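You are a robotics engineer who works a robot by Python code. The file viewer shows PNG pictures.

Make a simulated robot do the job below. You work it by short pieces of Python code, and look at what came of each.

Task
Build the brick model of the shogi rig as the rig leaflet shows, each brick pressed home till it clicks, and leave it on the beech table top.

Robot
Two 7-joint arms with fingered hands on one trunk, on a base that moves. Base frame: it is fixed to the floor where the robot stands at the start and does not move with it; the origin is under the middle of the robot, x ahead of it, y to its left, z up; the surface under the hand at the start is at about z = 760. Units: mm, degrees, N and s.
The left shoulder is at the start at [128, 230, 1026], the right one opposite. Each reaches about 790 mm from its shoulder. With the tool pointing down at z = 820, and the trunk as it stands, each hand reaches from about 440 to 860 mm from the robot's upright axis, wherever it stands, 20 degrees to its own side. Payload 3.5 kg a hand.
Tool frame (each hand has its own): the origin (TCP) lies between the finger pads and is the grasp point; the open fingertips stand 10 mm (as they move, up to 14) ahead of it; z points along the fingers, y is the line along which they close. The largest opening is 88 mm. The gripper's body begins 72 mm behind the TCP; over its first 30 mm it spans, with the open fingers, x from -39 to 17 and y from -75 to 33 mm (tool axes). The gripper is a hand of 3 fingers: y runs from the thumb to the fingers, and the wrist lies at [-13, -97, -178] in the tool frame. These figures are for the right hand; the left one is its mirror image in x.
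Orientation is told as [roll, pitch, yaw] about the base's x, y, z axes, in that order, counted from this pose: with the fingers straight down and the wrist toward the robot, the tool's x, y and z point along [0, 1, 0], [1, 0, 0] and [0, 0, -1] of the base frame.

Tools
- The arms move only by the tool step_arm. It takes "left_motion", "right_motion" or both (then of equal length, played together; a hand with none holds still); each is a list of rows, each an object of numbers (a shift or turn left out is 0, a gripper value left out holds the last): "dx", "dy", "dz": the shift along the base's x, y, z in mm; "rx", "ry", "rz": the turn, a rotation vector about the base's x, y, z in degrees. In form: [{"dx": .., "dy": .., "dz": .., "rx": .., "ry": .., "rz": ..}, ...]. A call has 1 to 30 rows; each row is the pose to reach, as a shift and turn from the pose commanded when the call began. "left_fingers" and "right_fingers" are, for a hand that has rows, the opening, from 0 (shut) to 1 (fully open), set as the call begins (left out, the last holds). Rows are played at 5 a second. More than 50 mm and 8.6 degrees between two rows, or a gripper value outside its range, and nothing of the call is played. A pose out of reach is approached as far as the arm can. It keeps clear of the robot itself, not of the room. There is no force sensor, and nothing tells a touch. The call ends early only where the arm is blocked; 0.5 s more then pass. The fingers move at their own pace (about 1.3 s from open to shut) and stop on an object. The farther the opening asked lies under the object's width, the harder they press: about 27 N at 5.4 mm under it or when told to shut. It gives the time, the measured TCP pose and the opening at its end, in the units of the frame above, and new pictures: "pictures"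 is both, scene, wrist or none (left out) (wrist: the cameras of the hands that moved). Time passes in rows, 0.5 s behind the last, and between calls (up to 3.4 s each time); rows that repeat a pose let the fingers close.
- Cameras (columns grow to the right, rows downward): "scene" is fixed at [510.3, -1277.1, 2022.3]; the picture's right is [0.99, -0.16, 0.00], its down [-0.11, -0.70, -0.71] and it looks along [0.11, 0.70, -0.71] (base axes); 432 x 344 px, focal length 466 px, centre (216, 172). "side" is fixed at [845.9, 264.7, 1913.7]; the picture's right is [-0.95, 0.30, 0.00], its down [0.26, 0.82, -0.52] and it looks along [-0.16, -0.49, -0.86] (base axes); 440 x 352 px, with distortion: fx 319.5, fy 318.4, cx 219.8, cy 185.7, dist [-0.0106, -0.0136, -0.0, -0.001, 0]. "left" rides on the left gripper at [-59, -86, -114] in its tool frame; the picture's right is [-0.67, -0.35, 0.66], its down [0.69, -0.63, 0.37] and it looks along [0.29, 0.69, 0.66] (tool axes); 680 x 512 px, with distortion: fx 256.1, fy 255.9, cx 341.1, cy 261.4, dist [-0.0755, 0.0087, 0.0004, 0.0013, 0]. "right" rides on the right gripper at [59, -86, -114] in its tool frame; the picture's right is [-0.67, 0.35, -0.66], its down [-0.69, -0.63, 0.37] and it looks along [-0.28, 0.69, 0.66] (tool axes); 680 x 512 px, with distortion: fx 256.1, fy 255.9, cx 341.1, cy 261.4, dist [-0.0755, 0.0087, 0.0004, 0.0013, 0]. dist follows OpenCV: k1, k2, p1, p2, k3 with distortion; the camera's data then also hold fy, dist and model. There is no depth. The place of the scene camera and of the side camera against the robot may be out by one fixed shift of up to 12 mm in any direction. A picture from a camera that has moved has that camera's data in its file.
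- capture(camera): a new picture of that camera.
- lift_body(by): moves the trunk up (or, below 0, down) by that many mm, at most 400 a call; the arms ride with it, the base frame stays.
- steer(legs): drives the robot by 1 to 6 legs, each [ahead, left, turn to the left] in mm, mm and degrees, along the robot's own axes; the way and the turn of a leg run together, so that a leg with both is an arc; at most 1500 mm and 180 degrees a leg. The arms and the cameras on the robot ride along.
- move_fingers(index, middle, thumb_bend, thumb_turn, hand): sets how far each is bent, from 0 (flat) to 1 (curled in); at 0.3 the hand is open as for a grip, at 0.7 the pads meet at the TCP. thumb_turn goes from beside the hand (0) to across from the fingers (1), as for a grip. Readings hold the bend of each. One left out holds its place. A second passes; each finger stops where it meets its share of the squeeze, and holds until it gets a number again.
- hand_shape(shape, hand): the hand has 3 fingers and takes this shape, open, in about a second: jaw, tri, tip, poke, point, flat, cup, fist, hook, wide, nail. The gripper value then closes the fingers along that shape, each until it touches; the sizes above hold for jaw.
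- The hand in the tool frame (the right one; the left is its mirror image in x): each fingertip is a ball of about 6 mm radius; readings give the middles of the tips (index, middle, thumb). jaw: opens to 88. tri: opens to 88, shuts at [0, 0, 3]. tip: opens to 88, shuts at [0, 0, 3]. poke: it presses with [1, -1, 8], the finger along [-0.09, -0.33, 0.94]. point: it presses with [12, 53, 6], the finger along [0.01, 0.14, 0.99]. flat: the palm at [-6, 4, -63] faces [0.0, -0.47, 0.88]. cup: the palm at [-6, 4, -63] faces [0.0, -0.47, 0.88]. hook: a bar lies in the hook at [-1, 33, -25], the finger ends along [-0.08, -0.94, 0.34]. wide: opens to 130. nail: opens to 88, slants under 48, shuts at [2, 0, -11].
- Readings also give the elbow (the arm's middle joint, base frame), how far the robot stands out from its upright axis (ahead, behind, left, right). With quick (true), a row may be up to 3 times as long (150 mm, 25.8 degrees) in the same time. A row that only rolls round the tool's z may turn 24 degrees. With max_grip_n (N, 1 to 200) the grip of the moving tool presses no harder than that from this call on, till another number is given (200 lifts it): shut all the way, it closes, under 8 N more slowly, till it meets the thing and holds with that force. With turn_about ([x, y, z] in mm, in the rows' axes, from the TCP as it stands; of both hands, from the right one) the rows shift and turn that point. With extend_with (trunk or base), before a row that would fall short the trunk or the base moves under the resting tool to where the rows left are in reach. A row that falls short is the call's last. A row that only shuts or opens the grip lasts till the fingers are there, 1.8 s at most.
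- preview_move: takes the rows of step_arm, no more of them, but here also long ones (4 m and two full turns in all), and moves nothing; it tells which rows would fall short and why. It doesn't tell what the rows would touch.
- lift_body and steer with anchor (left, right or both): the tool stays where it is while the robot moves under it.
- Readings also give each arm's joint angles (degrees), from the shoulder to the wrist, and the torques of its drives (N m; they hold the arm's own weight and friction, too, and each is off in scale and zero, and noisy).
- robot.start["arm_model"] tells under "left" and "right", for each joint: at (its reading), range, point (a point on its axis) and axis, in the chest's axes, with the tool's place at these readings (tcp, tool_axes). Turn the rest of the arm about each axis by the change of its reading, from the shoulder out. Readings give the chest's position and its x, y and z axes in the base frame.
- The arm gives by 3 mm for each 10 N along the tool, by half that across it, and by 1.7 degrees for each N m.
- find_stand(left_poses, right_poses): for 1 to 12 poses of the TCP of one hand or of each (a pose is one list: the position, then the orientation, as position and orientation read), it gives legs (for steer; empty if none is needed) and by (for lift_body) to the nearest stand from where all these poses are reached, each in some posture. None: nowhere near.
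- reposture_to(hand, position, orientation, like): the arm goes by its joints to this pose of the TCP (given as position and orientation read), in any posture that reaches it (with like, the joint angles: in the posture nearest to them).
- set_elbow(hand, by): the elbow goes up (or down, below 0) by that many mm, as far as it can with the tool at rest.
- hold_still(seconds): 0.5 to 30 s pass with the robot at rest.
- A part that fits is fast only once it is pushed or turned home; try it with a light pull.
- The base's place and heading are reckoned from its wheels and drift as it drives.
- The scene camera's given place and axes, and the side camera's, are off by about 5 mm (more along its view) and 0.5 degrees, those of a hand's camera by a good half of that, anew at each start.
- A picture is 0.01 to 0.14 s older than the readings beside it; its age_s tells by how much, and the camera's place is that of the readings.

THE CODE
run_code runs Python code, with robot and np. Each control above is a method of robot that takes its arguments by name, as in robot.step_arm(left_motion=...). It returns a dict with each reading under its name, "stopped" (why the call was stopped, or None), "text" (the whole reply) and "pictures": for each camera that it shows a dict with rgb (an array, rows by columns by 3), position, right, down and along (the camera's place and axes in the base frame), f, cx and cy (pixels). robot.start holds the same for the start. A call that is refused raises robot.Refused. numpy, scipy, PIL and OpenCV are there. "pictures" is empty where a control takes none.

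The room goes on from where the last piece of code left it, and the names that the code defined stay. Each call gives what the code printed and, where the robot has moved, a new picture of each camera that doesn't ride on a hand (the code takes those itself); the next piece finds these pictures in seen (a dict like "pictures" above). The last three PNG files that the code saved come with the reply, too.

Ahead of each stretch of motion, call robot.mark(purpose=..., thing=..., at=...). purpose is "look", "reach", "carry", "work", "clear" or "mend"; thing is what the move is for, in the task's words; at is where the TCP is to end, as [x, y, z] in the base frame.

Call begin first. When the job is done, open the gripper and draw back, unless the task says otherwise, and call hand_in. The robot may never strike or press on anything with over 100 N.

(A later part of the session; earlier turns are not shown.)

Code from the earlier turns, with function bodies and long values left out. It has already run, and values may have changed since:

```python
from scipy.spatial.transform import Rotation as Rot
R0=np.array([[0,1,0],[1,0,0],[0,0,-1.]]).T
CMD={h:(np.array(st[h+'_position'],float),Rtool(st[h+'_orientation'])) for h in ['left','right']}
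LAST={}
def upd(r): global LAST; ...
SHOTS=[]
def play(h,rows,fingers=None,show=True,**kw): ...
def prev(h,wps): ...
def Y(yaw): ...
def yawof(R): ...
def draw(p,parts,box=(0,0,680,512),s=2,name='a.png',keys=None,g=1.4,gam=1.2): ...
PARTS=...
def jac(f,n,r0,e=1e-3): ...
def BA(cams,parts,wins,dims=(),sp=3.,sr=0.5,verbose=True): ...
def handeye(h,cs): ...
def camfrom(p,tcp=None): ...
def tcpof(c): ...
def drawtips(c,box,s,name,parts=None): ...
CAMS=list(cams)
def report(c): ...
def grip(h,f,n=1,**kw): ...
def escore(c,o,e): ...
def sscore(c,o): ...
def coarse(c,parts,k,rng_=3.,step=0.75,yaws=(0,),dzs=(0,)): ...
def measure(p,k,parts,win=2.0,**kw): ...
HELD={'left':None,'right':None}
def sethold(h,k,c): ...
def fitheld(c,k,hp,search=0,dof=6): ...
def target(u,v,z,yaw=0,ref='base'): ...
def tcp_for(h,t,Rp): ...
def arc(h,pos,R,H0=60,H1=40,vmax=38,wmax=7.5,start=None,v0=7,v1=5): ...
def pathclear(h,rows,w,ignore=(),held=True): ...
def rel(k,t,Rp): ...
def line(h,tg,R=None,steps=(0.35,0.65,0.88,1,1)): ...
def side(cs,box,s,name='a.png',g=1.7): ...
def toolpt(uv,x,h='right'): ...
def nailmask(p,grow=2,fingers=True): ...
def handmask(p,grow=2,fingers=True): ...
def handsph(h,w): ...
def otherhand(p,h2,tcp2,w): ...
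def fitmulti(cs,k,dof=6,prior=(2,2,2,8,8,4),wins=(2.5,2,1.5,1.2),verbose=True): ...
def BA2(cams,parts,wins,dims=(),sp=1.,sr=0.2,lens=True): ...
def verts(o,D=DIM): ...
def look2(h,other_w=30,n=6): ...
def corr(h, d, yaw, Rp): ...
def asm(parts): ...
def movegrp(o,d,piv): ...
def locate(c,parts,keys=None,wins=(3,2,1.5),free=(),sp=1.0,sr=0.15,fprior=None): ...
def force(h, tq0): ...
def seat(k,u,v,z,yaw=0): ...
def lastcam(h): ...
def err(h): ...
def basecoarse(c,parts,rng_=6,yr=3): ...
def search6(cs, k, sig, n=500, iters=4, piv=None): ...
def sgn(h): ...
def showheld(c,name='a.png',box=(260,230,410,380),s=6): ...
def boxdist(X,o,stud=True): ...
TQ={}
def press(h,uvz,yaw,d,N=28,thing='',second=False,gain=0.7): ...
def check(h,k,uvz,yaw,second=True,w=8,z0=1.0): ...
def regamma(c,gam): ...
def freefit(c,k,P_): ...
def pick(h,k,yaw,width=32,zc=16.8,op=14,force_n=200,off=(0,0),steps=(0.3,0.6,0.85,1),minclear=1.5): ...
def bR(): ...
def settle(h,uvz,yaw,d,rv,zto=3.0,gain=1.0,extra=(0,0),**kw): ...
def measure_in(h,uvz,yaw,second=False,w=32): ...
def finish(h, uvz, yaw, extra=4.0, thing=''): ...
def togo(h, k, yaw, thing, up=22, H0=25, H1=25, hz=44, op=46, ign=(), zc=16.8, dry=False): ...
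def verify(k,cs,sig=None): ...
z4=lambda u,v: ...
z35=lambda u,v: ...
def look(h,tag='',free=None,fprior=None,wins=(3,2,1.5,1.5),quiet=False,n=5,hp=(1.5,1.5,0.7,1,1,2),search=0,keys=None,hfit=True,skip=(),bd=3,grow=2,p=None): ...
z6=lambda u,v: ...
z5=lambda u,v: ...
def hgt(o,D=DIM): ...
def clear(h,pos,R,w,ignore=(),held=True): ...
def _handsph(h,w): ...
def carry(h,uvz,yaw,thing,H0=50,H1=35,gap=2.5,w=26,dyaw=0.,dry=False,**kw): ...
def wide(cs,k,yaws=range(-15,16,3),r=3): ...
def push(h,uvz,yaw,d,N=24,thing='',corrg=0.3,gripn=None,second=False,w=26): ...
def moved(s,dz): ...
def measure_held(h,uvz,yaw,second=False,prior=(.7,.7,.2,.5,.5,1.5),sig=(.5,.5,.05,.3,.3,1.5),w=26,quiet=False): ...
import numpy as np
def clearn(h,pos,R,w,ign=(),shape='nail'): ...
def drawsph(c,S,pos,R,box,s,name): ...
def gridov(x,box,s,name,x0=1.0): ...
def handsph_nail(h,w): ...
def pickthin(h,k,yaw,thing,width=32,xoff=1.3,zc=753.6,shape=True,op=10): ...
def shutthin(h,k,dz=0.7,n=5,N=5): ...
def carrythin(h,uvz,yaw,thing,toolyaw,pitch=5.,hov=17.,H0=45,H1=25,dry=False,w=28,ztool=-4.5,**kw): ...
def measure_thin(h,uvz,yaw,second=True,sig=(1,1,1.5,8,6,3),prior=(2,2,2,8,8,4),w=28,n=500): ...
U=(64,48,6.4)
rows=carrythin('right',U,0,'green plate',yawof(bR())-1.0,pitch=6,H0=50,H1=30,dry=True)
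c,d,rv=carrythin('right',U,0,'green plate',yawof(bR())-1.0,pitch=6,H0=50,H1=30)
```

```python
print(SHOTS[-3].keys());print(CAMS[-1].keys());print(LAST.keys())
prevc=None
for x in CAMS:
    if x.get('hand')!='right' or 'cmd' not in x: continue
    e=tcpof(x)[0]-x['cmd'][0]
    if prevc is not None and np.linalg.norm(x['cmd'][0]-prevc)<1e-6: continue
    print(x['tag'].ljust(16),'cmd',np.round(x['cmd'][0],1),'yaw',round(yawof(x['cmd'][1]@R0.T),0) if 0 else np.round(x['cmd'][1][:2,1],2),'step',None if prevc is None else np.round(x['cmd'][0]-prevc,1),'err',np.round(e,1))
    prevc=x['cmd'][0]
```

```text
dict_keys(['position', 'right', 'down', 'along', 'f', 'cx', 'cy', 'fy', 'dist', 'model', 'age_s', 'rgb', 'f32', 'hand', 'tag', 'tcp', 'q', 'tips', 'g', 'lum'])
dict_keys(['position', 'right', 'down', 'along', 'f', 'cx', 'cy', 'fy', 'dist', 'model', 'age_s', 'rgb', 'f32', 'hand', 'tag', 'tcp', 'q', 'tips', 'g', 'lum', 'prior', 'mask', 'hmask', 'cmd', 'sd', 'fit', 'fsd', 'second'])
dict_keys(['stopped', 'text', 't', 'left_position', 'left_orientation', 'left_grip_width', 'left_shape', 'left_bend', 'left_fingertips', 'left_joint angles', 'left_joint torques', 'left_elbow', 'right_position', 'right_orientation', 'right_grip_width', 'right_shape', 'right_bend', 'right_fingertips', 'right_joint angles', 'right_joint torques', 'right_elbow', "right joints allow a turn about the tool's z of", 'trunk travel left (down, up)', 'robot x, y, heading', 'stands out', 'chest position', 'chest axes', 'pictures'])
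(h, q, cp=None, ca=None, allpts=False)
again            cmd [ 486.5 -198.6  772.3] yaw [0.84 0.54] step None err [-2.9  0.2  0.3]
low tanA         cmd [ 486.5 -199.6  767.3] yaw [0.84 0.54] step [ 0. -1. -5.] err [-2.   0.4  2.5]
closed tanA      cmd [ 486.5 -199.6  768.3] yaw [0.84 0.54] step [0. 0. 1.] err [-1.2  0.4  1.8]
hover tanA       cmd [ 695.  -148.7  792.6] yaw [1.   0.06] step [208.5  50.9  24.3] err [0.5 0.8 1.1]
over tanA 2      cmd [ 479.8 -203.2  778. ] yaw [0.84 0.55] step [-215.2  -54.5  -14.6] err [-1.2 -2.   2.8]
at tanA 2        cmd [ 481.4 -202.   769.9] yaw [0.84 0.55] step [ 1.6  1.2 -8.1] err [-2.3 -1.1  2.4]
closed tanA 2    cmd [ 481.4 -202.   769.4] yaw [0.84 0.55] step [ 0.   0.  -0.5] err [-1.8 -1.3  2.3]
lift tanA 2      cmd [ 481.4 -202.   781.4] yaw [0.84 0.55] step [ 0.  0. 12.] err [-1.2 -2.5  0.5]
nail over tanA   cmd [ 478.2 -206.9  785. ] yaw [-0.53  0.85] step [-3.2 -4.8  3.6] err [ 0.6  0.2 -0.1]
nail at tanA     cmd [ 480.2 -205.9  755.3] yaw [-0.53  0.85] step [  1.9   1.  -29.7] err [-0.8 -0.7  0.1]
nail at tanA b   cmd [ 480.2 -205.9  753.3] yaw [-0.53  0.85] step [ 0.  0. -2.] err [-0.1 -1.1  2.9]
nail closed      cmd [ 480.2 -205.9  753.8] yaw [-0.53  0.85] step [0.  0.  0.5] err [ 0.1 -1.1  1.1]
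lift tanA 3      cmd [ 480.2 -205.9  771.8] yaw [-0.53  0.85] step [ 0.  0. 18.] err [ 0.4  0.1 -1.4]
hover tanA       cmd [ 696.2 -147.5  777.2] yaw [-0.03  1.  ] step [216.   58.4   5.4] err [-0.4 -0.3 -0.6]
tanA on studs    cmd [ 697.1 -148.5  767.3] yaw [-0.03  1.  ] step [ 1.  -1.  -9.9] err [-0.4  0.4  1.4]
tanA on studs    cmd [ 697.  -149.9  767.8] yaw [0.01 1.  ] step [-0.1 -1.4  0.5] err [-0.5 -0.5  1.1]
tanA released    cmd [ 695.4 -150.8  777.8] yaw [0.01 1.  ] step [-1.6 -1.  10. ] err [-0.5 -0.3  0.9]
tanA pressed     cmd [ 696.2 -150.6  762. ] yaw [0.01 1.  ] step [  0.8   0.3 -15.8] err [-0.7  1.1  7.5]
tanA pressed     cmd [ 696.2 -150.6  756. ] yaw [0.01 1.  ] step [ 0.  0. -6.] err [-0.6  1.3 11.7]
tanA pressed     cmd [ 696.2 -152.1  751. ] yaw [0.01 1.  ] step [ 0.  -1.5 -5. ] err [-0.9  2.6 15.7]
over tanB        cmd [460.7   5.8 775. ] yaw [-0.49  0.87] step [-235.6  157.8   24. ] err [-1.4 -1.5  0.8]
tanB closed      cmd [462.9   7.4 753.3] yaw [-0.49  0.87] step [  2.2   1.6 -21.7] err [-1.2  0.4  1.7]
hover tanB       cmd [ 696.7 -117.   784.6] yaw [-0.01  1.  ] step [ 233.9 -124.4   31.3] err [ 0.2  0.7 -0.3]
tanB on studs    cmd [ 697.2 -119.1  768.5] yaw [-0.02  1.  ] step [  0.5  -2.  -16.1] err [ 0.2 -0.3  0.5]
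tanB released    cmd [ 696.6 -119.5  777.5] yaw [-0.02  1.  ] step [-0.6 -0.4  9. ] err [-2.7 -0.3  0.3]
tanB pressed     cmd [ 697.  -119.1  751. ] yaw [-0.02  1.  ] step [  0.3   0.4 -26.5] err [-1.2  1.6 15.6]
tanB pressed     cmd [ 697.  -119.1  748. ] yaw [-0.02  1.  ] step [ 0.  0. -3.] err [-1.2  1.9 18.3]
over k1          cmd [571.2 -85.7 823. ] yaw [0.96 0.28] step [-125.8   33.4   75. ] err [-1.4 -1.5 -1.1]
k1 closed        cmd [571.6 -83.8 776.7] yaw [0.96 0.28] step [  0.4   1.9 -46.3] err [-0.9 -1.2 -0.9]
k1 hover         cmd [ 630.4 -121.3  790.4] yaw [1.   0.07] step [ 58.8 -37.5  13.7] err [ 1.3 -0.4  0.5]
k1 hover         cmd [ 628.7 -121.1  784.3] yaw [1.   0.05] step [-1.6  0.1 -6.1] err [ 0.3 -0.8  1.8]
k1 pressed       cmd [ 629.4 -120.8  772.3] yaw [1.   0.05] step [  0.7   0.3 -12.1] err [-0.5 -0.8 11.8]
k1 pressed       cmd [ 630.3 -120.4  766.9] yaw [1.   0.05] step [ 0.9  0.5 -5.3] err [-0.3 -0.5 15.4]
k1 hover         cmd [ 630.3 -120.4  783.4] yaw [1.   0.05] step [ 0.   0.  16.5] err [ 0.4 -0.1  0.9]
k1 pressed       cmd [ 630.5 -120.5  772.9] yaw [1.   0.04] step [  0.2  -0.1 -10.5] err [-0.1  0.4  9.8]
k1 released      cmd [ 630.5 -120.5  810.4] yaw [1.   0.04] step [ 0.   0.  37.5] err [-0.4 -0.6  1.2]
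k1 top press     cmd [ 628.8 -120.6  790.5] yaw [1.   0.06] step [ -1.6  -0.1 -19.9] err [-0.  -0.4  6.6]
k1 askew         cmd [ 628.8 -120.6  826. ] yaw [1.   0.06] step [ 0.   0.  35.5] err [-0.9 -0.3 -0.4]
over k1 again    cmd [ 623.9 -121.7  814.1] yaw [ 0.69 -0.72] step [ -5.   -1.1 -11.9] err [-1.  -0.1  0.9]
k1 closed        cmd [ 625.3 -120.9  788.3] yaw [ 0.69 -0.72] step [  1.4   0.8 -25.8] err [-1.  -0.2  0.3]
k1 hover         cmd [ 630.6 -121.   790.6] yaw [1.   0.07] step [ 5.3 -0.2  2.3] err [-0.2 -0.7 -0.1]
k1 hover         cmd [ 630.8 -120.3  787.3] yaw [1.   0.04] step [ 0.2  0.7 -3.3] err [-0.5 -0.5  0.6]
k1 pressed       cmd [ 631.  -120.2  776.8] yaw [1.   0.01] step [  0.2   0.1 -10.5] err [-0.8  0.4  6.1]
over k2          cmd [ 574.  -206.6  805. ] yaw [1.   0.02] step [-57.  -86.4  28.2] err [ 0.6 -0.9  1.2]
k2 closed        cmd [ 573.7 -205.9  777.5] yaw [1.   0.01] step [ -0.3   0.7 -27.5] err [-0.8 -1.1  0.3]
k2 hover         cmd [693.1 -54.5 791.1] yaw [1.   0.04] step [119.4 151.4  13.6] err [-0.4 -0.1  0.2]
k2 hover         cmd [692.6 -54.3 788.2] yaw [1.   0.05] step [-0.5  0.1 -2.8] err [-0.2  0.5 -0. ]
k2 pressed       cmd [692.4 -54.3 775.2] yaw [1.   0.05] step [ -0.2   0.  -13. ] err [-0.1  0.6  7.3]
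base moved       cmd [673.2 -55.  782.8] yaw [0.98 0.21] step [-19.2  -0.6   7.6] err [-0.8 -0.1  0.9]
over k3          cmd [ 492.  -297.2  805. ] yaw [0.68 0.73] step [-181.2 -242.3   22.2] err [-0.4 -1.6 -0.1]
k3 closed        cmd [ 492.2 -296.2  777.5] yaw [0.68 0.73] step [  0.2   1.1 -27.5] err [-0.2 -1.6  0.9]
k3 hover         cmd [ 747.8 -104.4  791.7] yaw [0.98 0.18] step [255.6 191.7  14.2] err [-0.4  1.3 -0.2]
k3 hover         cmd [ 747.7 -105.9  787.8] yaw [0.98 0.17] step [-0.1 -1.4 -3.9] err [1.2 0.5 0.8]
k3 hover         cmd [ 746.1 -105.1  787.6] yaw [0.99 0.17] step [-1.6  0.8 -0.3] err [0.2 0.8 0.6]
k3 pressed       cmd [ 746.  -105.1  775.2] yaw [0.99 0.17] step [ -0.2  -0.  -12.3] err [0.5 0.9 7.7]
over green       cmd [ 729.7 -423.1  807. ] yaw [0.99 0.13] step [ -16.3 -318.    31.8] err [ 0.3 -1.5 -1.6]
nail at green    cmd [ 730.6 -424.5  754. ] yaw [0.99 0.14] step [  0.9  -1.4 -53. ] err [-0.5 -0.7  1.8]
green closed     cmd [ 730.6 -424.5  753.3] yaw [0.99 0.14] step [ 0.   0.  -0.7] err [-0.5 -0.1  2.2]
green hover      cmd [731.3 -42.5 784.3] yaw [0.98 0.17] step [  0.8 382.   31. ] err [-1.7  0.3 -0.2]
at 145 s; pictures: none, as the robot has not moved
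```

```python
def lowerthin(h,uvz,yaw,zto,take=(1,1,1),keep=(0,0,0),steps=(0.3,0.58,0.8,0.94,1),gain=1.,extra=(0,0),dry=False,w=26,lead=1.6):
    # level the held part by turning about its top middle, and bring that over the place
    k=HELD[h][0];o=PARTS[k];tt,Rp=target(*uvz,yaw);B=bR();p_,R=CMD[h];pos,Rv=tcpof(lastcam(h))
    rv=B.T@Rot.from_matrix(o['R']@Rp.T).as_rotvec(degrees=True);q=-(B@((rv-np.array(keep))*np.array(take)))
    top=o['t']+o['R']@[0,0,6.4];sh=tt+[0,0,6.4+zto]-top;sh[:2]*=gain;sh+=B@[extra[0],extra[1],0];piv=top-pos+p_
    rows=[]
    for s in steps:
        sl=min(1,s*lead);Q=Rot.from_rotvec(q*sl,degrees=True).as_matrix()
        rows.append((piv+Q@(p_-piv)+sh*[sl,sl,s],Q@R))
    print('turn',q,'shift',sh,[clear(h,a,b,w,('base',),False) for a,b in rows],prev(h,rows))
    if dry: return rows
    TQ[h]=np.array(LAST[h+'_joint torques'])
    play(h,rows);print('F',force(h,TQ[h]),LAST[h+'_fingertips'])
rows=lowerthin('right',U,0,5.2,keep=(-4,3,0),dry=True,lead=1.2)
for a,b in rows: print(a)
print(clear('right',rows[-1][0]-[0,0,2.5],rows[-1][1],34,('base',),False))
```

```text
turn [15.78  0.56  1.25] shift [  2.57  -1.11 -12.68] [(9.2, 'k2'), (6.1, 'k2'), (4.4, 'k2'), (3.8, 'k2'), (3.6, 'k2')] every row is in reach
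[732.23 -42.2  780.54]
[733.06 -41.88 777.1 ]
[733.71 -41.64 774.44]
[733.81 -41.6  772.69]
[733.81 -41.6  771.93]
(-0.6, 'k2')
at 145 s; pictures: scene, side
```

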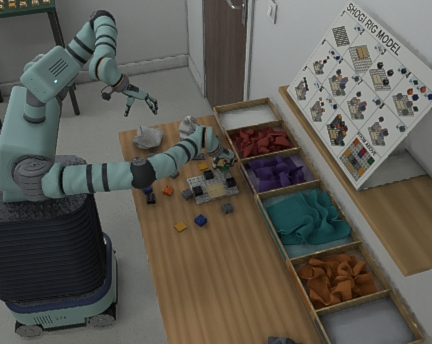

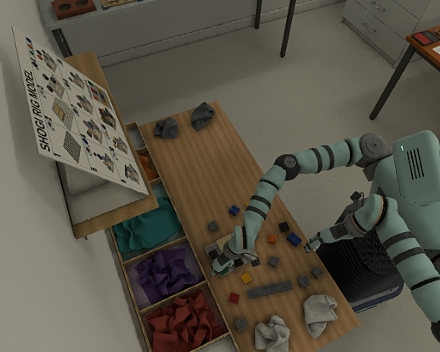

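```python
lowerthin('right',U,0,5.2,keep=(-4,3,0),lead=1.2)
c,d,rv=measure_thin('right',U,0,w=26)
showheld(c)
draw(c,PARTS,(180,180,480,480),3,'b.png')
```

```text
turn [15.78  0.56  1.25] shift [  2.57  -1.11 -12.68] [(9.2, 'k2'), (6.1, 'k2'), (4.4, 'k2'), (3.8, 'k2'), (3.6, 'k2')] every row is in reach
right t 145.9 at [734.  -42.2 770.5] [15.8, 3.6, 12.9] err [ 0.19 -0.6  -1.43] [0.12 0.21 0.22] w 24.6
F [ 1.64 -0.39 -0.2 ] [[2.1, 18.1, -10.3], [-8.2, -3.2, -47.4], [2.2, -21.3, -11.7]]
vision tcp [733.56 -41.3  771.42] [15.65  3.57 13.01] -read [-0.44  0.9   0.92] [-0.14 -0.07  0.12] -cmd [-0.24  0.3  -0.51] sd [0.2  0.12 0.11 0.03 0.07 0.03]
 base [ 678.18 -102.76  761.  ] [ 0.    0.   11.09] moved [-0.04  0.14  0.  ] (221, 0.35)
 multi green [(68, 0.36), (9, 0.17)] sd [0.65 0.23 0.88 1.5  1.28 0.86]
in hand green [-2.39 -1.06 -1.07] rot [-19.29  -1.18  -0.59]
REL bottom [ 1.23 -0.97  4.48] top [ 1.51 -0.55  4.46] rot(base axes) [-3.72  2.55  1.11]
at 146 s; pictures: scene, side, a.png, b.png
```

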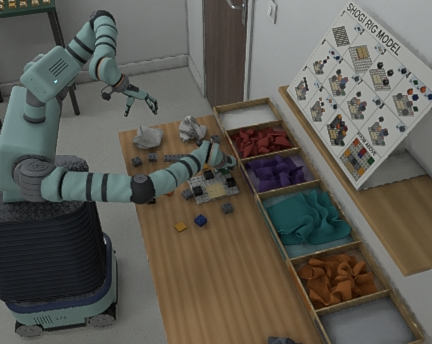

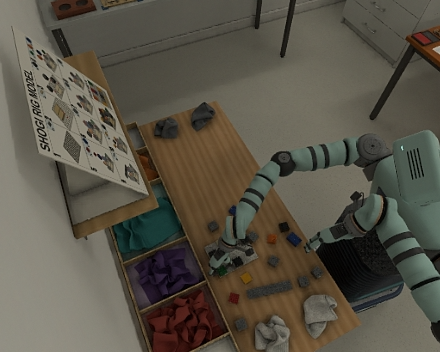

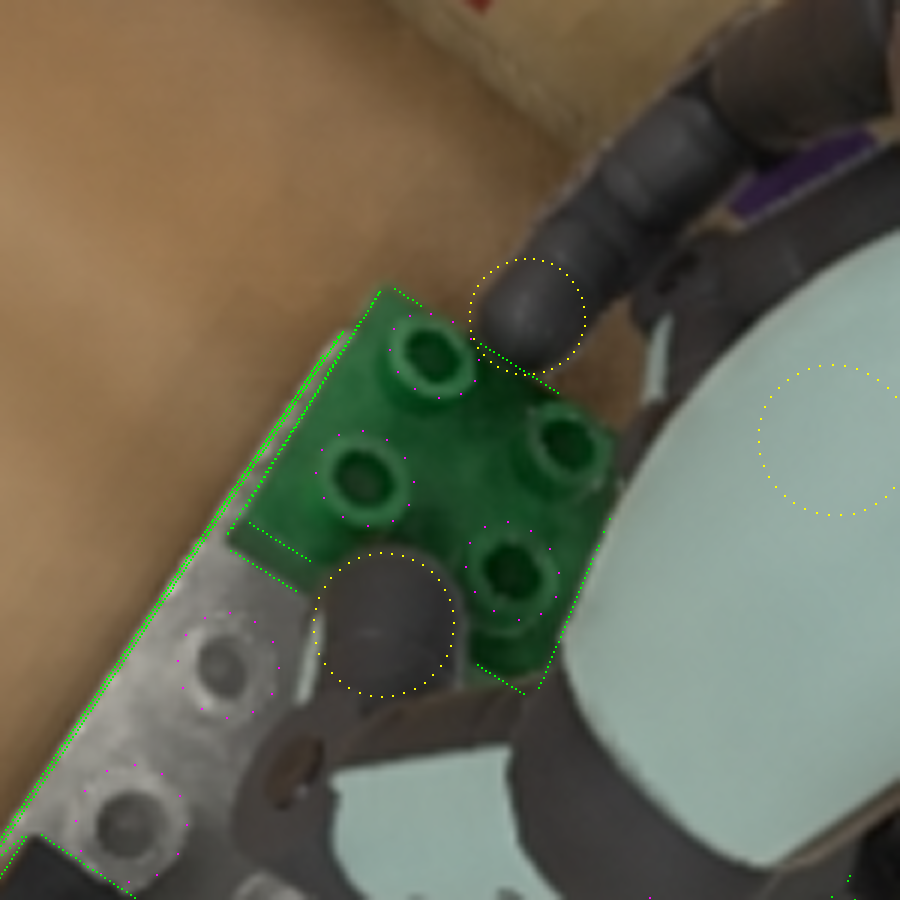

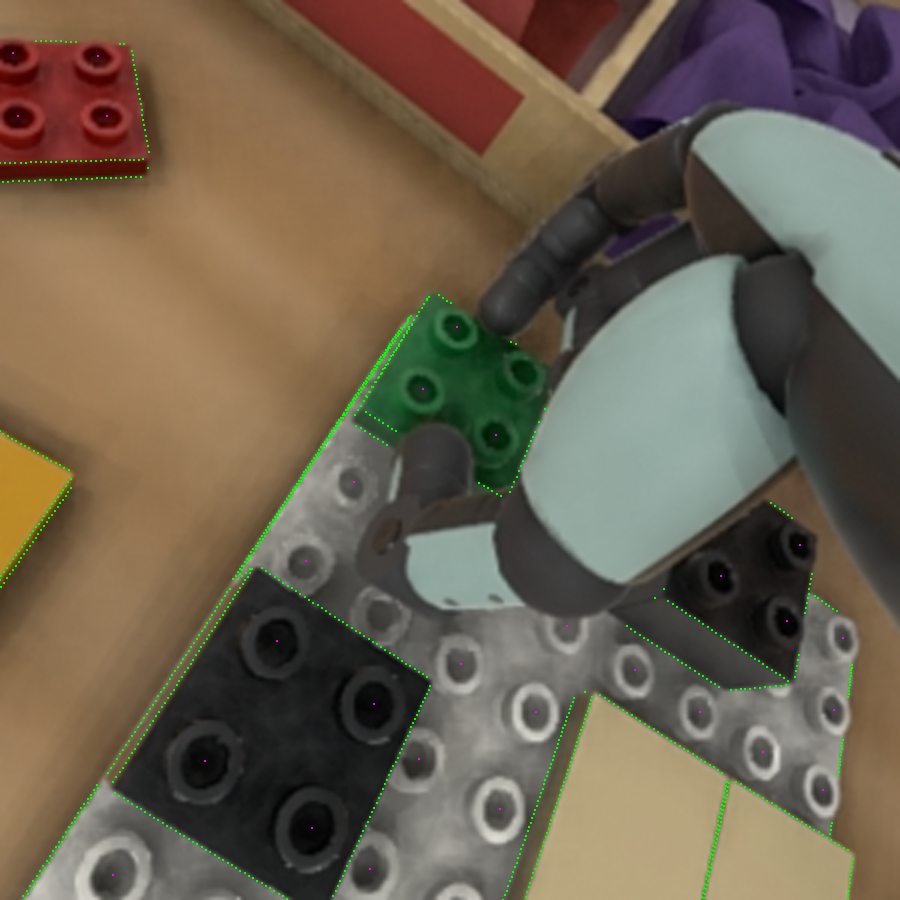

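```python
lowerthin('right',U,0,2.0,keep=(-1.5,2,0.4),lead=2.0,steps=(0.25,0.5,0.8,1),extra=(0.6,0.2))
c,d,rv=measure_thin('right',U,0,w=26,sig=(.7,.7,1,3,3,2))
showheld(c)
```

```text
turn [ 2.28 -0.11 -0.71] shift [-1.03  0.56 -2.46] [(2.9, 'k2'), (2.2, 'k2'), (2.2, 'k2'), (2.2, 'k2')] every row is in reach
right t 146.7 at [732.4 -40.6 770.1] [18.0, 2.8, 12.1] err [-0.42  0.17  0.53] [0.16 0.02 0.01] w 24.6
F [2.16 0.82 1.44] [[2.1, 18.1, -10.3], [-8.2, -3.2, -47.4], [2.2, -21.3, -11.7]]
vision tcp [731.89 -39.89 770.15] [17.93  2.82 12.25] -read [-0.51  0.71  0.05] [-0.07  0.    0.15] -cmd [-0.93  0.87  0.57] sd [0.2  0.12 0.12 0.03 0.07 0.03]
 base [ 677.89 -102.17  761.  ] [ 0.    0.   11.52] moved [-0.29  0.58  0.  ] (212, 0.35)
 multi green [(69, 0.2), (9, 0.08)] sd [0.61 0.22 0.84 1.42 1.22 0.81]
in hand green [-2.5  -0.76 -0.79] rot [-19.68  -2.02  -0.62]
REL bottom [ 0.62 -0.39  2.76] top [ 0.74 -0.2   2.76] rot(base axes) [-1.79  1.09 -0.47]
at 147 s; pictures: scene, side, a.png
```

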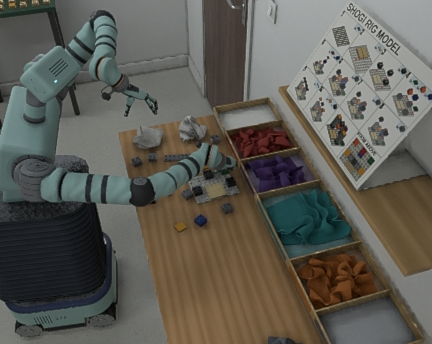

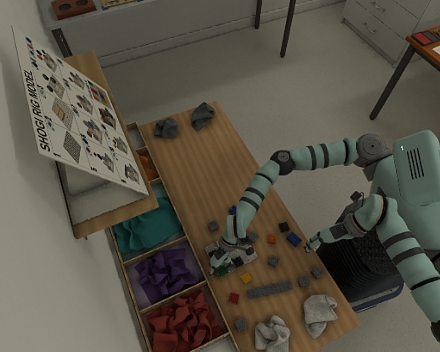

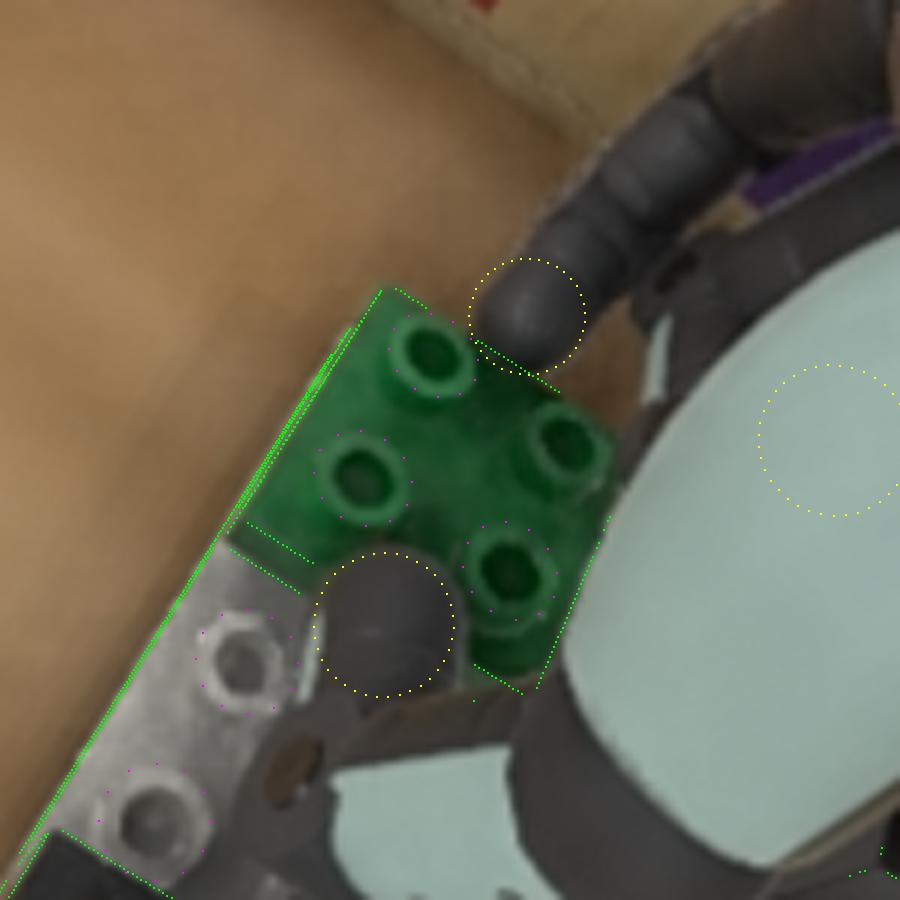

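```python
def letgothin(h,uvz,yaw,toolyaw,thing,w=32.5,up=17.,steps=(0.2,0.6,0.9,1),rs=(0,0.3,0.68,1),z0=3.3):
    k=HELD[h][0];tt,Rp=target(*uvz,yaw);Rg=Y(toolyaw);p_,R=CMD[h]
    g=tt-Rg@[1.8*sgn(h),-0.3,0]+[0,0,up-4];rv=Rot.from_matrix(Rg@R.T).as_rotvec()
    rows=[(p_+(g-p_)*[r_,r_,s],Rot.from_rotvec(rv*r_).as_matrix()@R) for s,r_ in zip(steps,rs)]
    print([clear(h,a,b,w,('base',),False) for a,b in rows],g)
    robot.mark(purpose='work',thing=thing,at=[float(x) for x in tt-[0,0,1]])
    play(h,rows,fingers=w/88,max_grip_n=200)
    HELD[h]=None;PARTS[k].update(t=tt+[0,0,z0],R=Rp.copy(),on='base')
    return check(h,k,uvz,yaw,True,w,z0)
c,d,rv=letgothin('right',U,0,11.5,'green plate',up=18)
showheld(c)
```

```text
[(-0.3, 'k2'), (1.6, 'k2'), (4.0, 'k2'), (4.6, 'k2')] [731.66 -44.06 781.4 ]
right t 148.7 at [730.1 -43.9 780.2] [0.0, 0.2, 11.7] err [-1.56  0.16 -1.2 ] [-0.04  0.2   0.2 ] w 33.1
vision tcp [730.21 -44.14 780.31] [-0.03  0.3  11.77] -read [ 0.11 -0.24  0.11] [-0.05  0.09  0.07] -cmd [-1.45 -0.08 -1.09] sd [0.17 0.08 0.12 0.02 0.07 0.02]
 base [ 677.86 -103.54  761.  ] [ 0.    0.   11.33] moved [-0.03 -1.37  0.  ] (246, 0.44)
 multi green [(66, 0.2), (5, 0.16)] sd [0.41 0.19 0.51 0.9  0.79 0.54]
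rel [0.07 0.17 3.6 ] [0.17 2.74 0.19]
at 149 s; pictures: scene, side, a.png
```

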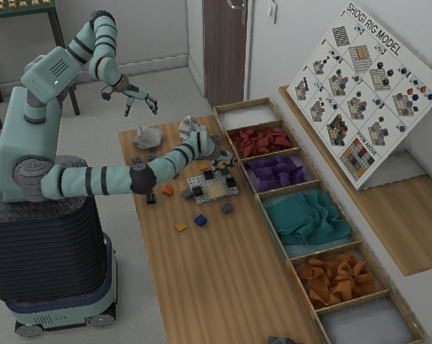

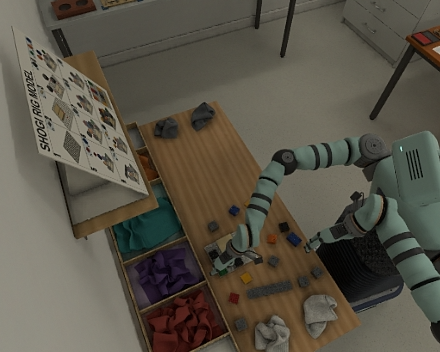

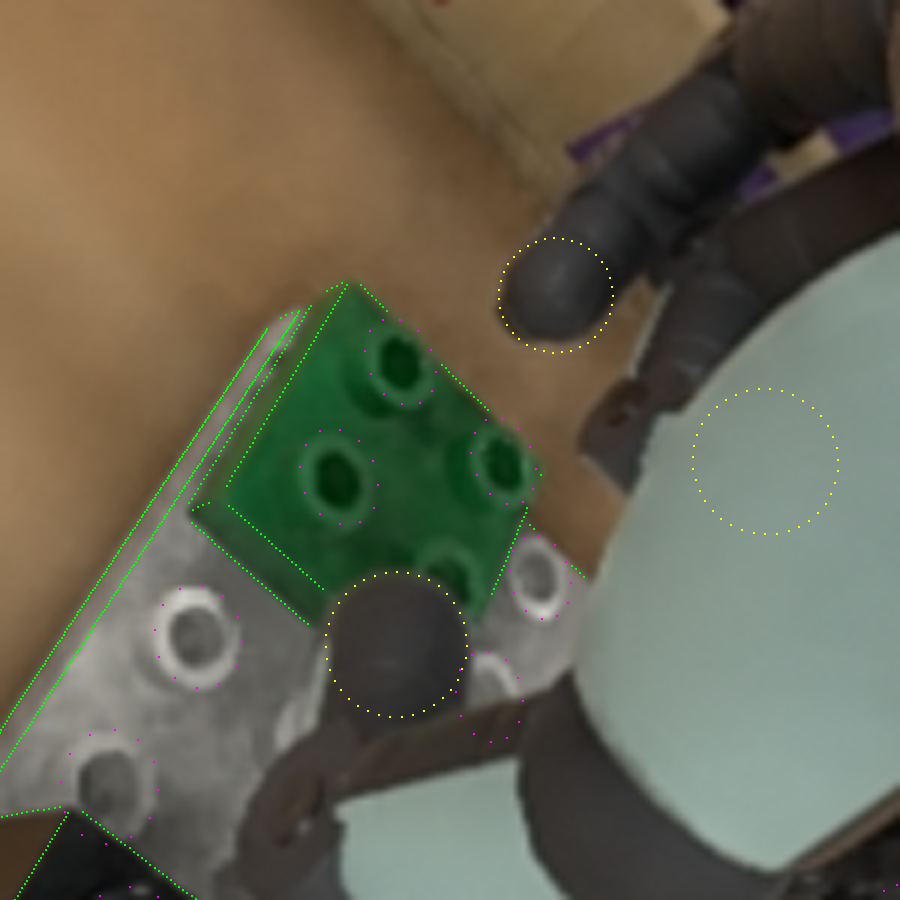

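```python
def presstop(h,k,uvz,yaw,N=34,studs=True,hold=3,second=True,off=(0,0)):
    tt,Rp=target(*uvz,yaw);p_,R=CMD[h];e=tcpof(lastcam(h))[0]-p_
    g=tt+bR()@[off[0],off[1],0]-R@[1.8*sgn(h),-0.3,0]-np.r_[e[:2]*0.5,0]
    zh=tt[2]+6.4+(4.4-1.2 if studs else 0)-6.0;zc=zh-1.0-0.33*N
    if hold: play(h,[(np.r_[g[:2],p_[2]],R)]*hold,fingers=0,max_grip_n=200,show=False)
    TQ[h]=np.array(LAST[h+'_joint torques']);print('w',LAST[h+'_grip_width'],LAST[h+'_fingertips'],'home tcp',zh)
    z1=min(p_[2]-1,zh+4)
    play(h,[(np.r_[g[:2],z],R) for z in (z1,z1+(zc-z1)*0.3,z1+(zc-z1)*0.62,z1+(zc-z1)*0.88,zc)]);print('F',force(h,TQ[h]),LAST[h+'_fingertips'])
    return check(h,k,uvz,yaw,second,8,0.5)
c,d,rv=presstop('right','green',U,0)
showheld(c)
```

```text
w 17.0 [[2.2, 13.5, -10.5], [-8.2, -3.1, -40.2], [2.0, -14.8, -11.2]] home tcp 771.0
right t 151.3 at [730.  -45.4 770. ] [0.4, -0.2, 11.7] err [-2.56  0.17 11.22] [ 0.43 -0.12  0.2 ] w 0.8
F [-5.56 -1.37 34.4 ] [[3.7, 3.6, -12.5], [-8.2, -3.1, -40.2], [2.1, -5.6, -13.4]]
vision tcp [730.26 -45.22 769.6 ] [ 0.32 -0.05 11.76] -read [ 0.26  0.18 -0.4 ] [-0.11  0.13  0.06] -cmd [-2.3   0.34 10.82] sd [0.14 0.07 0.11 0.02 0.07 0.02]
 base [ 677.88 -103.5   761.  ] [ 0.    0.   11.36] moved [0.02 0.04 0.  ] (242, 0.41)
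 multi green [(41, 0.13), (1, 0.16)] sd [0.44 0.22 0.59 1.09 1.   0.68]
rel [ 0.28 -0.03 -0.41] [-0.17  0.59  0.06]
at 151 s; pictures: scene, side, a.png
```

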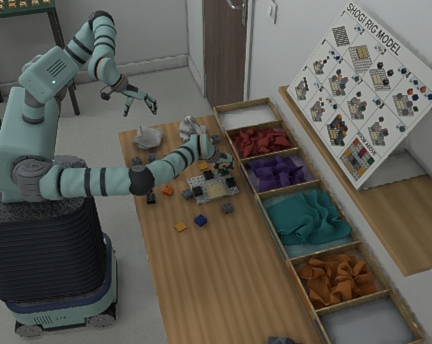

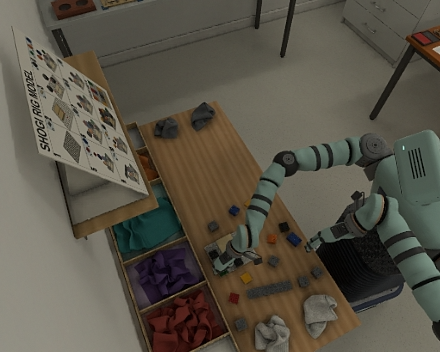

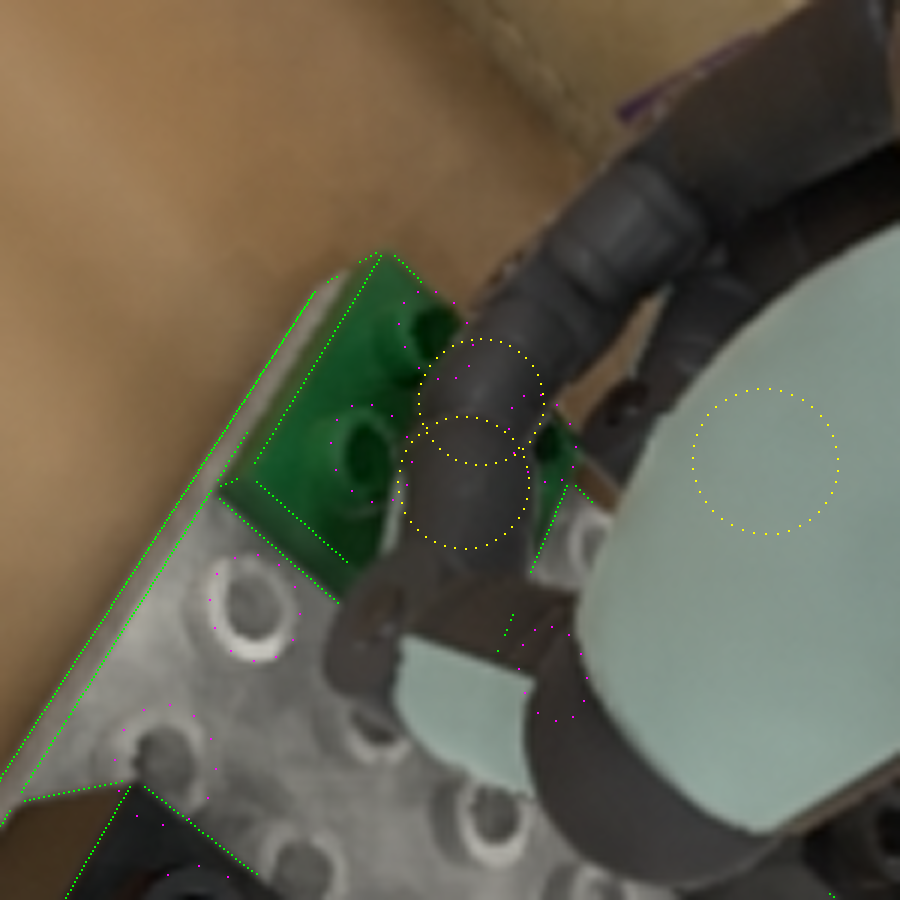

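```python
def leave(h,k,yaw,thing,up=22,H0=25,H1=20,hz=44,w=4,ign=(),zc=16.8,xoff=-1.,dry=False):
    # lift off after a press from above (fingers stay as they are) and arc to above the next part
    o=PARTS[k];Rg=Y(yaw);g=o['t']-Rg@[xoff*sgn(h),0,0]+[0,0,hz];p_,R=CMD[h];z=tcpof(lastcam(h))[0][2]
    st0=(np.r_[p_[:2],z+up],R)
    rows=[(np.r_[p_[:2],(p_[2]+z)/2],R),(np.r_[p_[:2],z+1],R),(np.r_[p_[:2],z+0.45*up],R),st0]+arc(h,g,Rg,H0,H1,start=st0,v0=14,wmax=8.2)
    cl_=pathclear(h,rows[3:],w,ign);print('clear',cl_);t=prev(h,rows[:30]);print(t,len(rows))
    if dry: return rows
    if min(x[0] for x in cl_)<3 or 'every row' not in t: raise RuntimeError('path')
    robot.mark(purpose='reach',thing=thing,at=[float(x) for x in g-[0,0,hz-zc]])
    play(h,rows)
    c=look(h,'over '+k,free={k:3});print(k,PARTS[k]['t'],yawof(PARTS[k]['R']),c['fit'].get(k));return c
seat('green',*U)
yo=yawof(PARTS['orange']['R']);print(yo)
c=leave('right','orange',yo+90,'orange slope',up=24,H0=30,H1=25,hz=48,xoff=-6)
draw(c,PARTS,(150,120,450,420),3,'a.png')
```

```text
-28.680804735644863
clear [(20.4, 'green'), (27.0, 'k2'), (26.7, 'k2'), (30.5, 'k2'), (35.7, 'k2'), (49.1, 'k1'), (50.9, 'g3'), (46.1, 'orange'), (38.8, 'orange'), (34.3, 'orange'), (29.4, 'orange')]
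every row is in reach 14
right t 155.3 at [ 510.6 -105.4  807.5] [0.0, 0.1, 61.1] err [ 1.73 -2.26 -1.5 ] [-0.09  0.05 -0.22] w 0.0
vision tcp [ 509.13 -105.22  807.99] [-0.02  0.09 61.14] -read [-1.47  0.18  0.49] [-0.   -0.02  0.04] -cmd [ 0.26 -2.08 -1.01] sd [0.09 0.1  0.14 0.03 0.03 0.02]
 base [ 678.79 -102.76  761.  ] [ 0.   0.  11.2] moved [0.91 0.74 0.  ] (53, 0.34)
orange [ 514.18 -106.06  761.  ] -28.541227717013488 (88, 0.36)
at 155 s; pictures: scene, side, a.png
```

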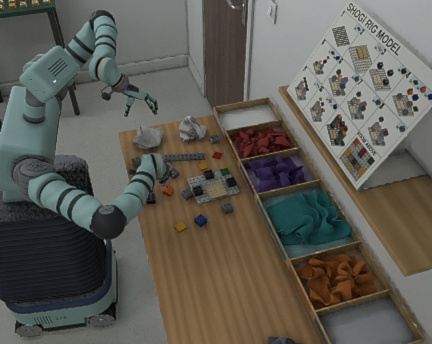

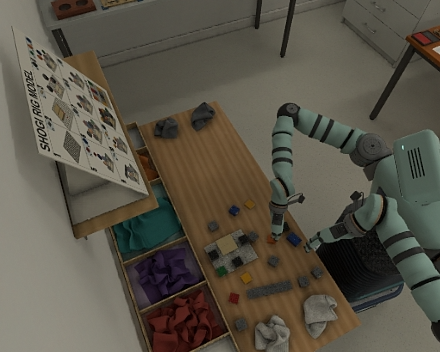

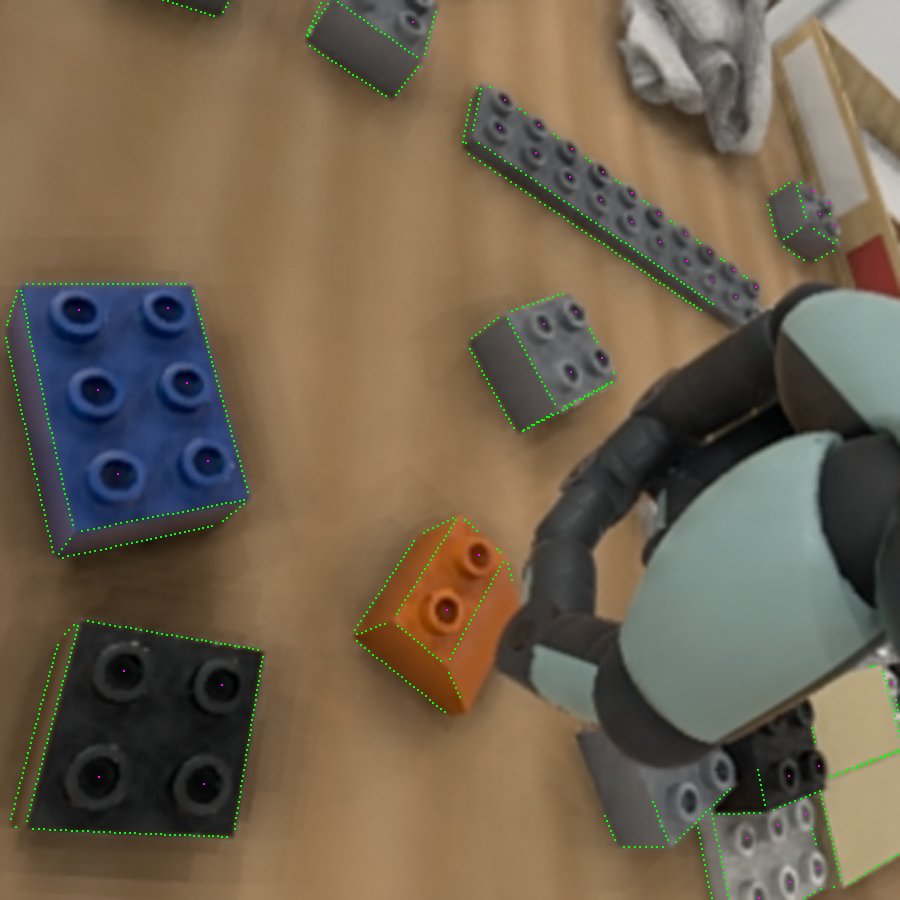

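```python
def pick(h,k,yaw,width=32,zc=16.8,op=14,force_n=12,off=(0,0),steps=(0.3,0.6,0.85,1),minclear=1.5):
    o=PARTS[k];Rg=Y(yaw);g=o['t']-Rg@[(-1.0+off[0])*sgn(h),off[1],0]+[0,0,zc];e=tcpof(lastcam(h))[0]-CMD[h][0]
    cl_=clear(h,g,Rg,width+op,(k,));print('clear',cl_)
    if cl_[0]<minclear: raise RuntimeError('too close')
    tg=g-np.r_[e[:2]*0.6,0.3]
    f=(width+op)/88
    play(h,line(h,tg,Rg,steps=steps),fingers=None if abs(LAST[h+'_grip_width']-width-op)<3 else f,show=False,max_grip_n=force_n)
    play(h,[(tg,Rg)]*1,fingers=0,max_grip_n=force_n)
    print(LAST[h+'_fingertips'])
    c=look(h,k+' closed',skip=(k,),grow=4)
    PARTS[k]['on']='hand';fitheld(c,k,(3,3,4),3,3);sethold(h,k,c)
    return c
upd(robot.hand_shape(shape='jaw',hand='right'))
c=pick('right','orange',yawof(PARTS['orange']['R'])+90,off=(-5,0),steps=(0.2,0.45,0.7,0.9,1))
showheld(c)
```

```text
clear (17.4, 'k4')
right t 159.1 at [ 509.4 -102.3  777. ] [0.0, 0.1, 61.1] err [ 0.65 -0.35 -0.5 ] [-0.09  0.05 -0.36] w 29.1
[[5.4, 19.0, 2.6], [-9.0, 19.3, 3.3], [-0.6, -20.6, 1.5]]
vision tcp [ 508.33 -102.55  776.56] [-0.03  0.09 61.14] -read [-1.07 -0.25 -0.44] [-0.01 -0.03  0.04] -cmd [-0.42 -0.6  -0.94] sd [0.06 0.07 0.11 0.03 0.03 0.02]
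 base [ 679.14 -102.84  761.  ] [ 0.    0.   11.11] moved [ 0.34 -0.08  0.  ] (45, 0.64)
 held fit {'orange': (64, 0.25)} {'orange': array([0.16, 0.19, 0.51])}
in hand orange [-7.29 -0.96 15.57] rot [  0.09   0.03 -90.13]
at 159 s; pictures: scene, side, a.png
```

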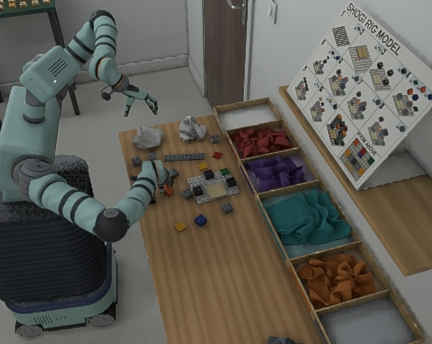

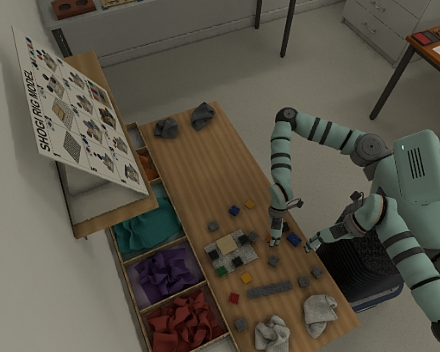

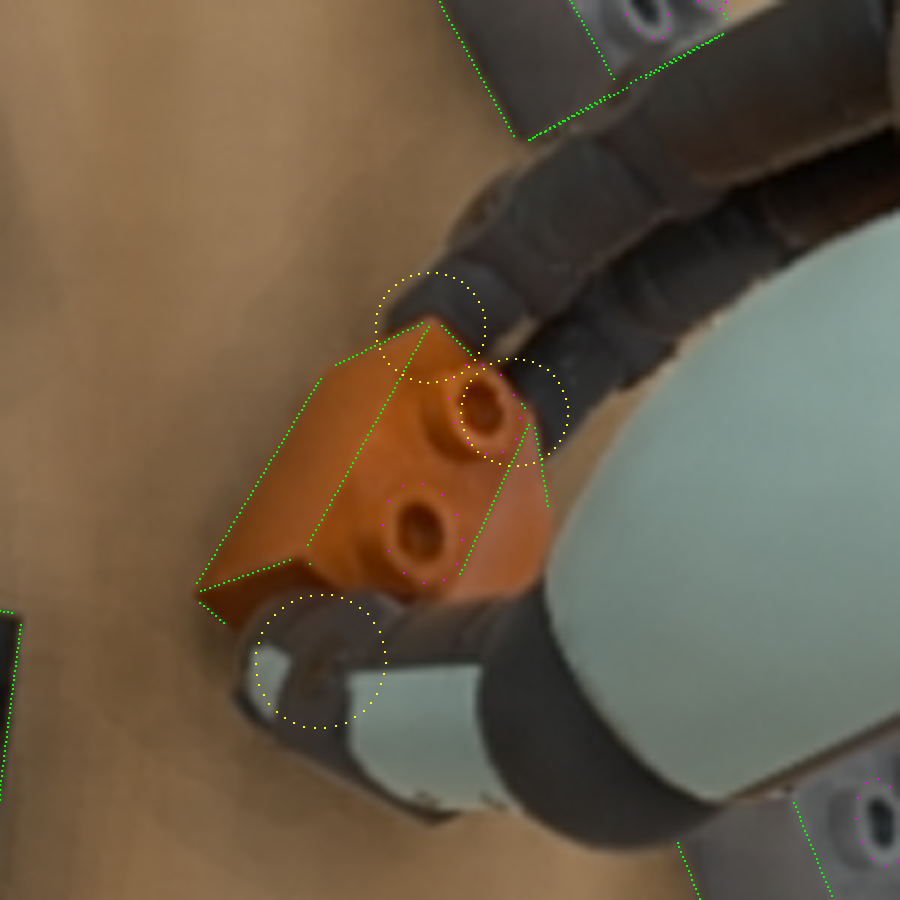

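```python
U=(-64,48,6.4)
c,d,rv=carry('right',U,0,'orange slope',H0=42,H1=35,gap=2.5,second=True)
showheld(c)
draw(c,PARTS,(180,120,480,420),3,'b.png')
```

```text
clear [(23.9, 'k4'), (25.6, 'g3'), (18.1, 'g3'), (19.6, 'g3'), (23.3, 'g3'), (22.9, 'base'), (13.3, 'base'), (6.5, 'base'), (3.7, 'base'), (2.5, 'base')] every row is in reach
right t 161.5 at [601.5 -68.5 791.3] [-0.1, 0.0, 100.9] err [1.76 0.02 1.44] [ 0.11 -0.05 -0.34] w 26.9
vision tcp [600.02 -69.29 790.  ] [ -0.11  -0.03 100.91] -read [-1.48 -0.79 -1.3 ] [ 0.03 -0.01  0.01] -cmd [ 0.29 -0.78  0.14] sd [0.09 0.08 0.08 0.03 0.02 0.02]
 base [ 679.21 -102.97  761.  ] [ 0.    0.   11.04] moved [ 0.08 -0.13  0.  ] (196, 0.58)
 multi orange [(67, 0.21), (27, 0.48)] sd [0.13 0.27 0.19 0.46 0.35 0.43]
in hand orange [-7.16 -1.11 15.57] rot [ -0.56   0.55 -90.08]
REL [-0.09 -0.9   7.05] [-0.61  0.33 -0.21]
at 162 s; pictures: scene, side, a.png, b.png
```

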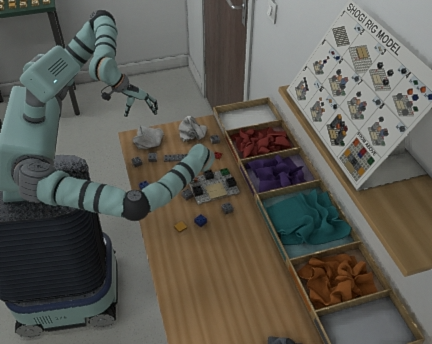

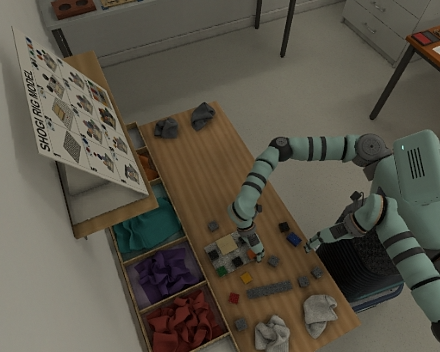

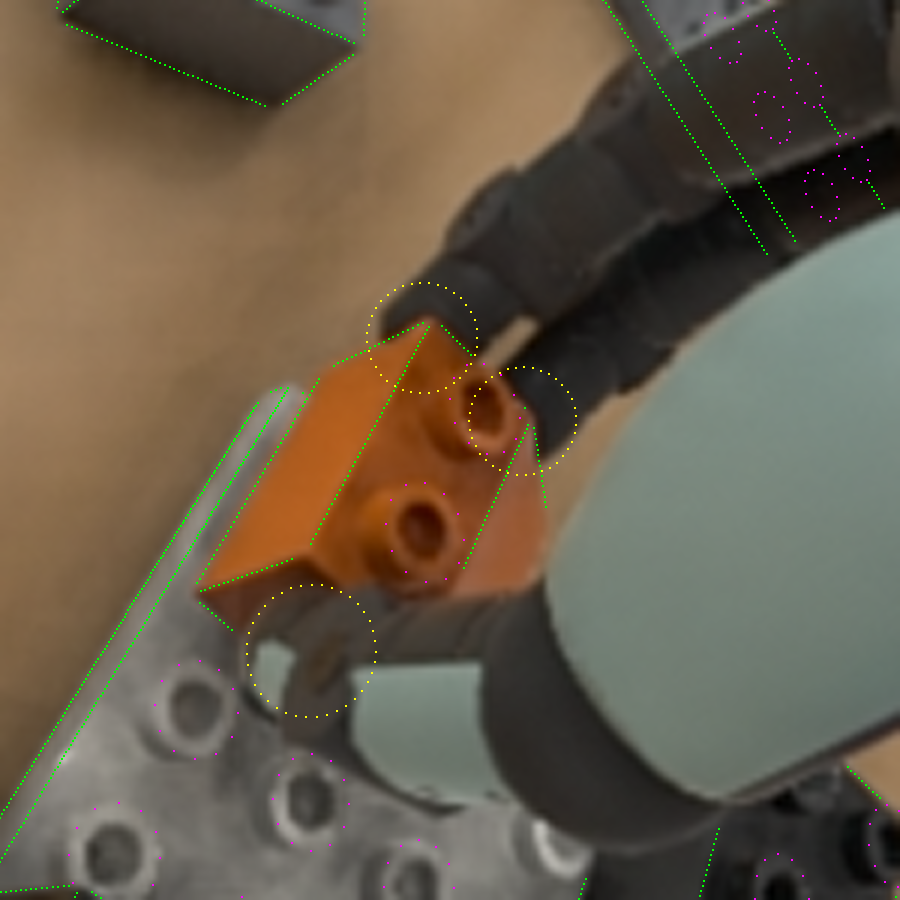

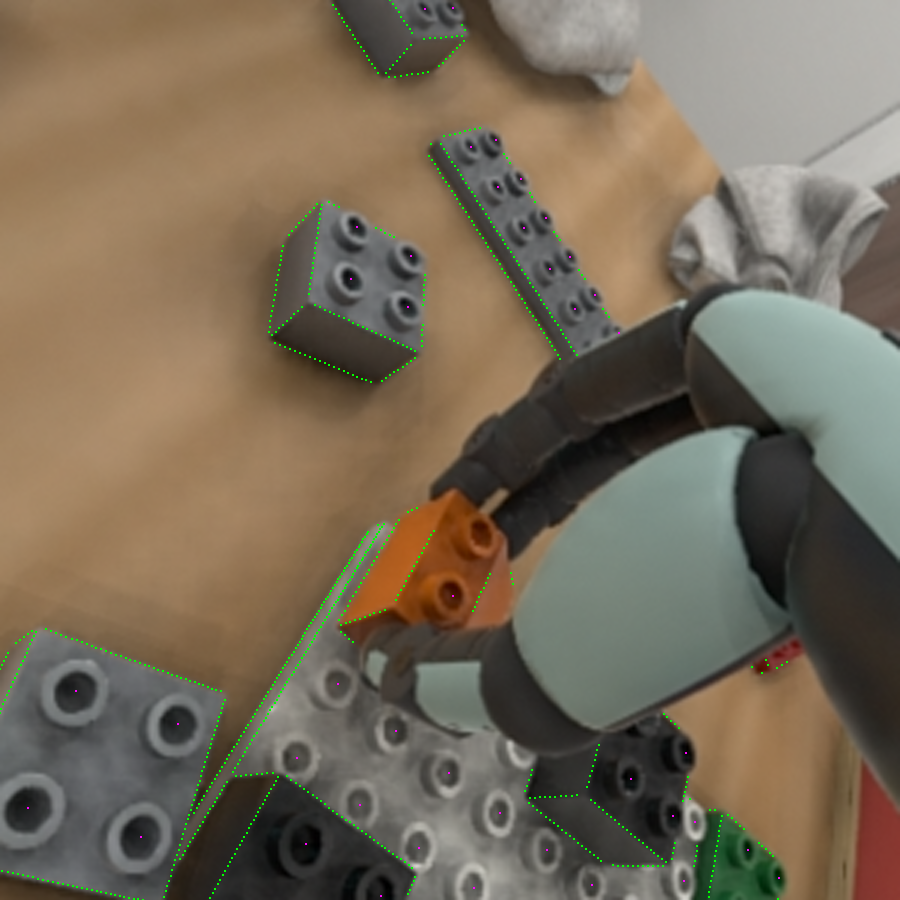

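```python
c,d,rv=settle('right',U,0,d,rv,zto=2.8,gain=0.85,second=True)
showheld(c)
```

```text
F [-1.83 -2.57  3.77]
vision tcp [598.95 -67.38 785.91] [ -0.09  -0.08 101.37] -read [-0.75  0.42 -0.89] [-0.1  -0.11 -0.03] -cmd [-0.71  0.4   0.3 ] sd [0.09 0.08 0.08 0.03 0.02 0.02]
 base [ 678.38 -102.5   761.  ] [ 0.    0.   10.94] moved [-0.83  0.48  0.  ] (190, 0.52)
 multi orange [(66, 0.28), (26, 0.57)] sd [0.14 0.28 0.19 0.46 0.37 0.44]
in hand orange [-7.33 -1.27 15.53] rot [ -0.99  -0.03 -90.42]
REL [0.05 0.36 3.  ] [-0.87 -0.29  0.01]
at 163 s; pictures: scene, side, a.png
```

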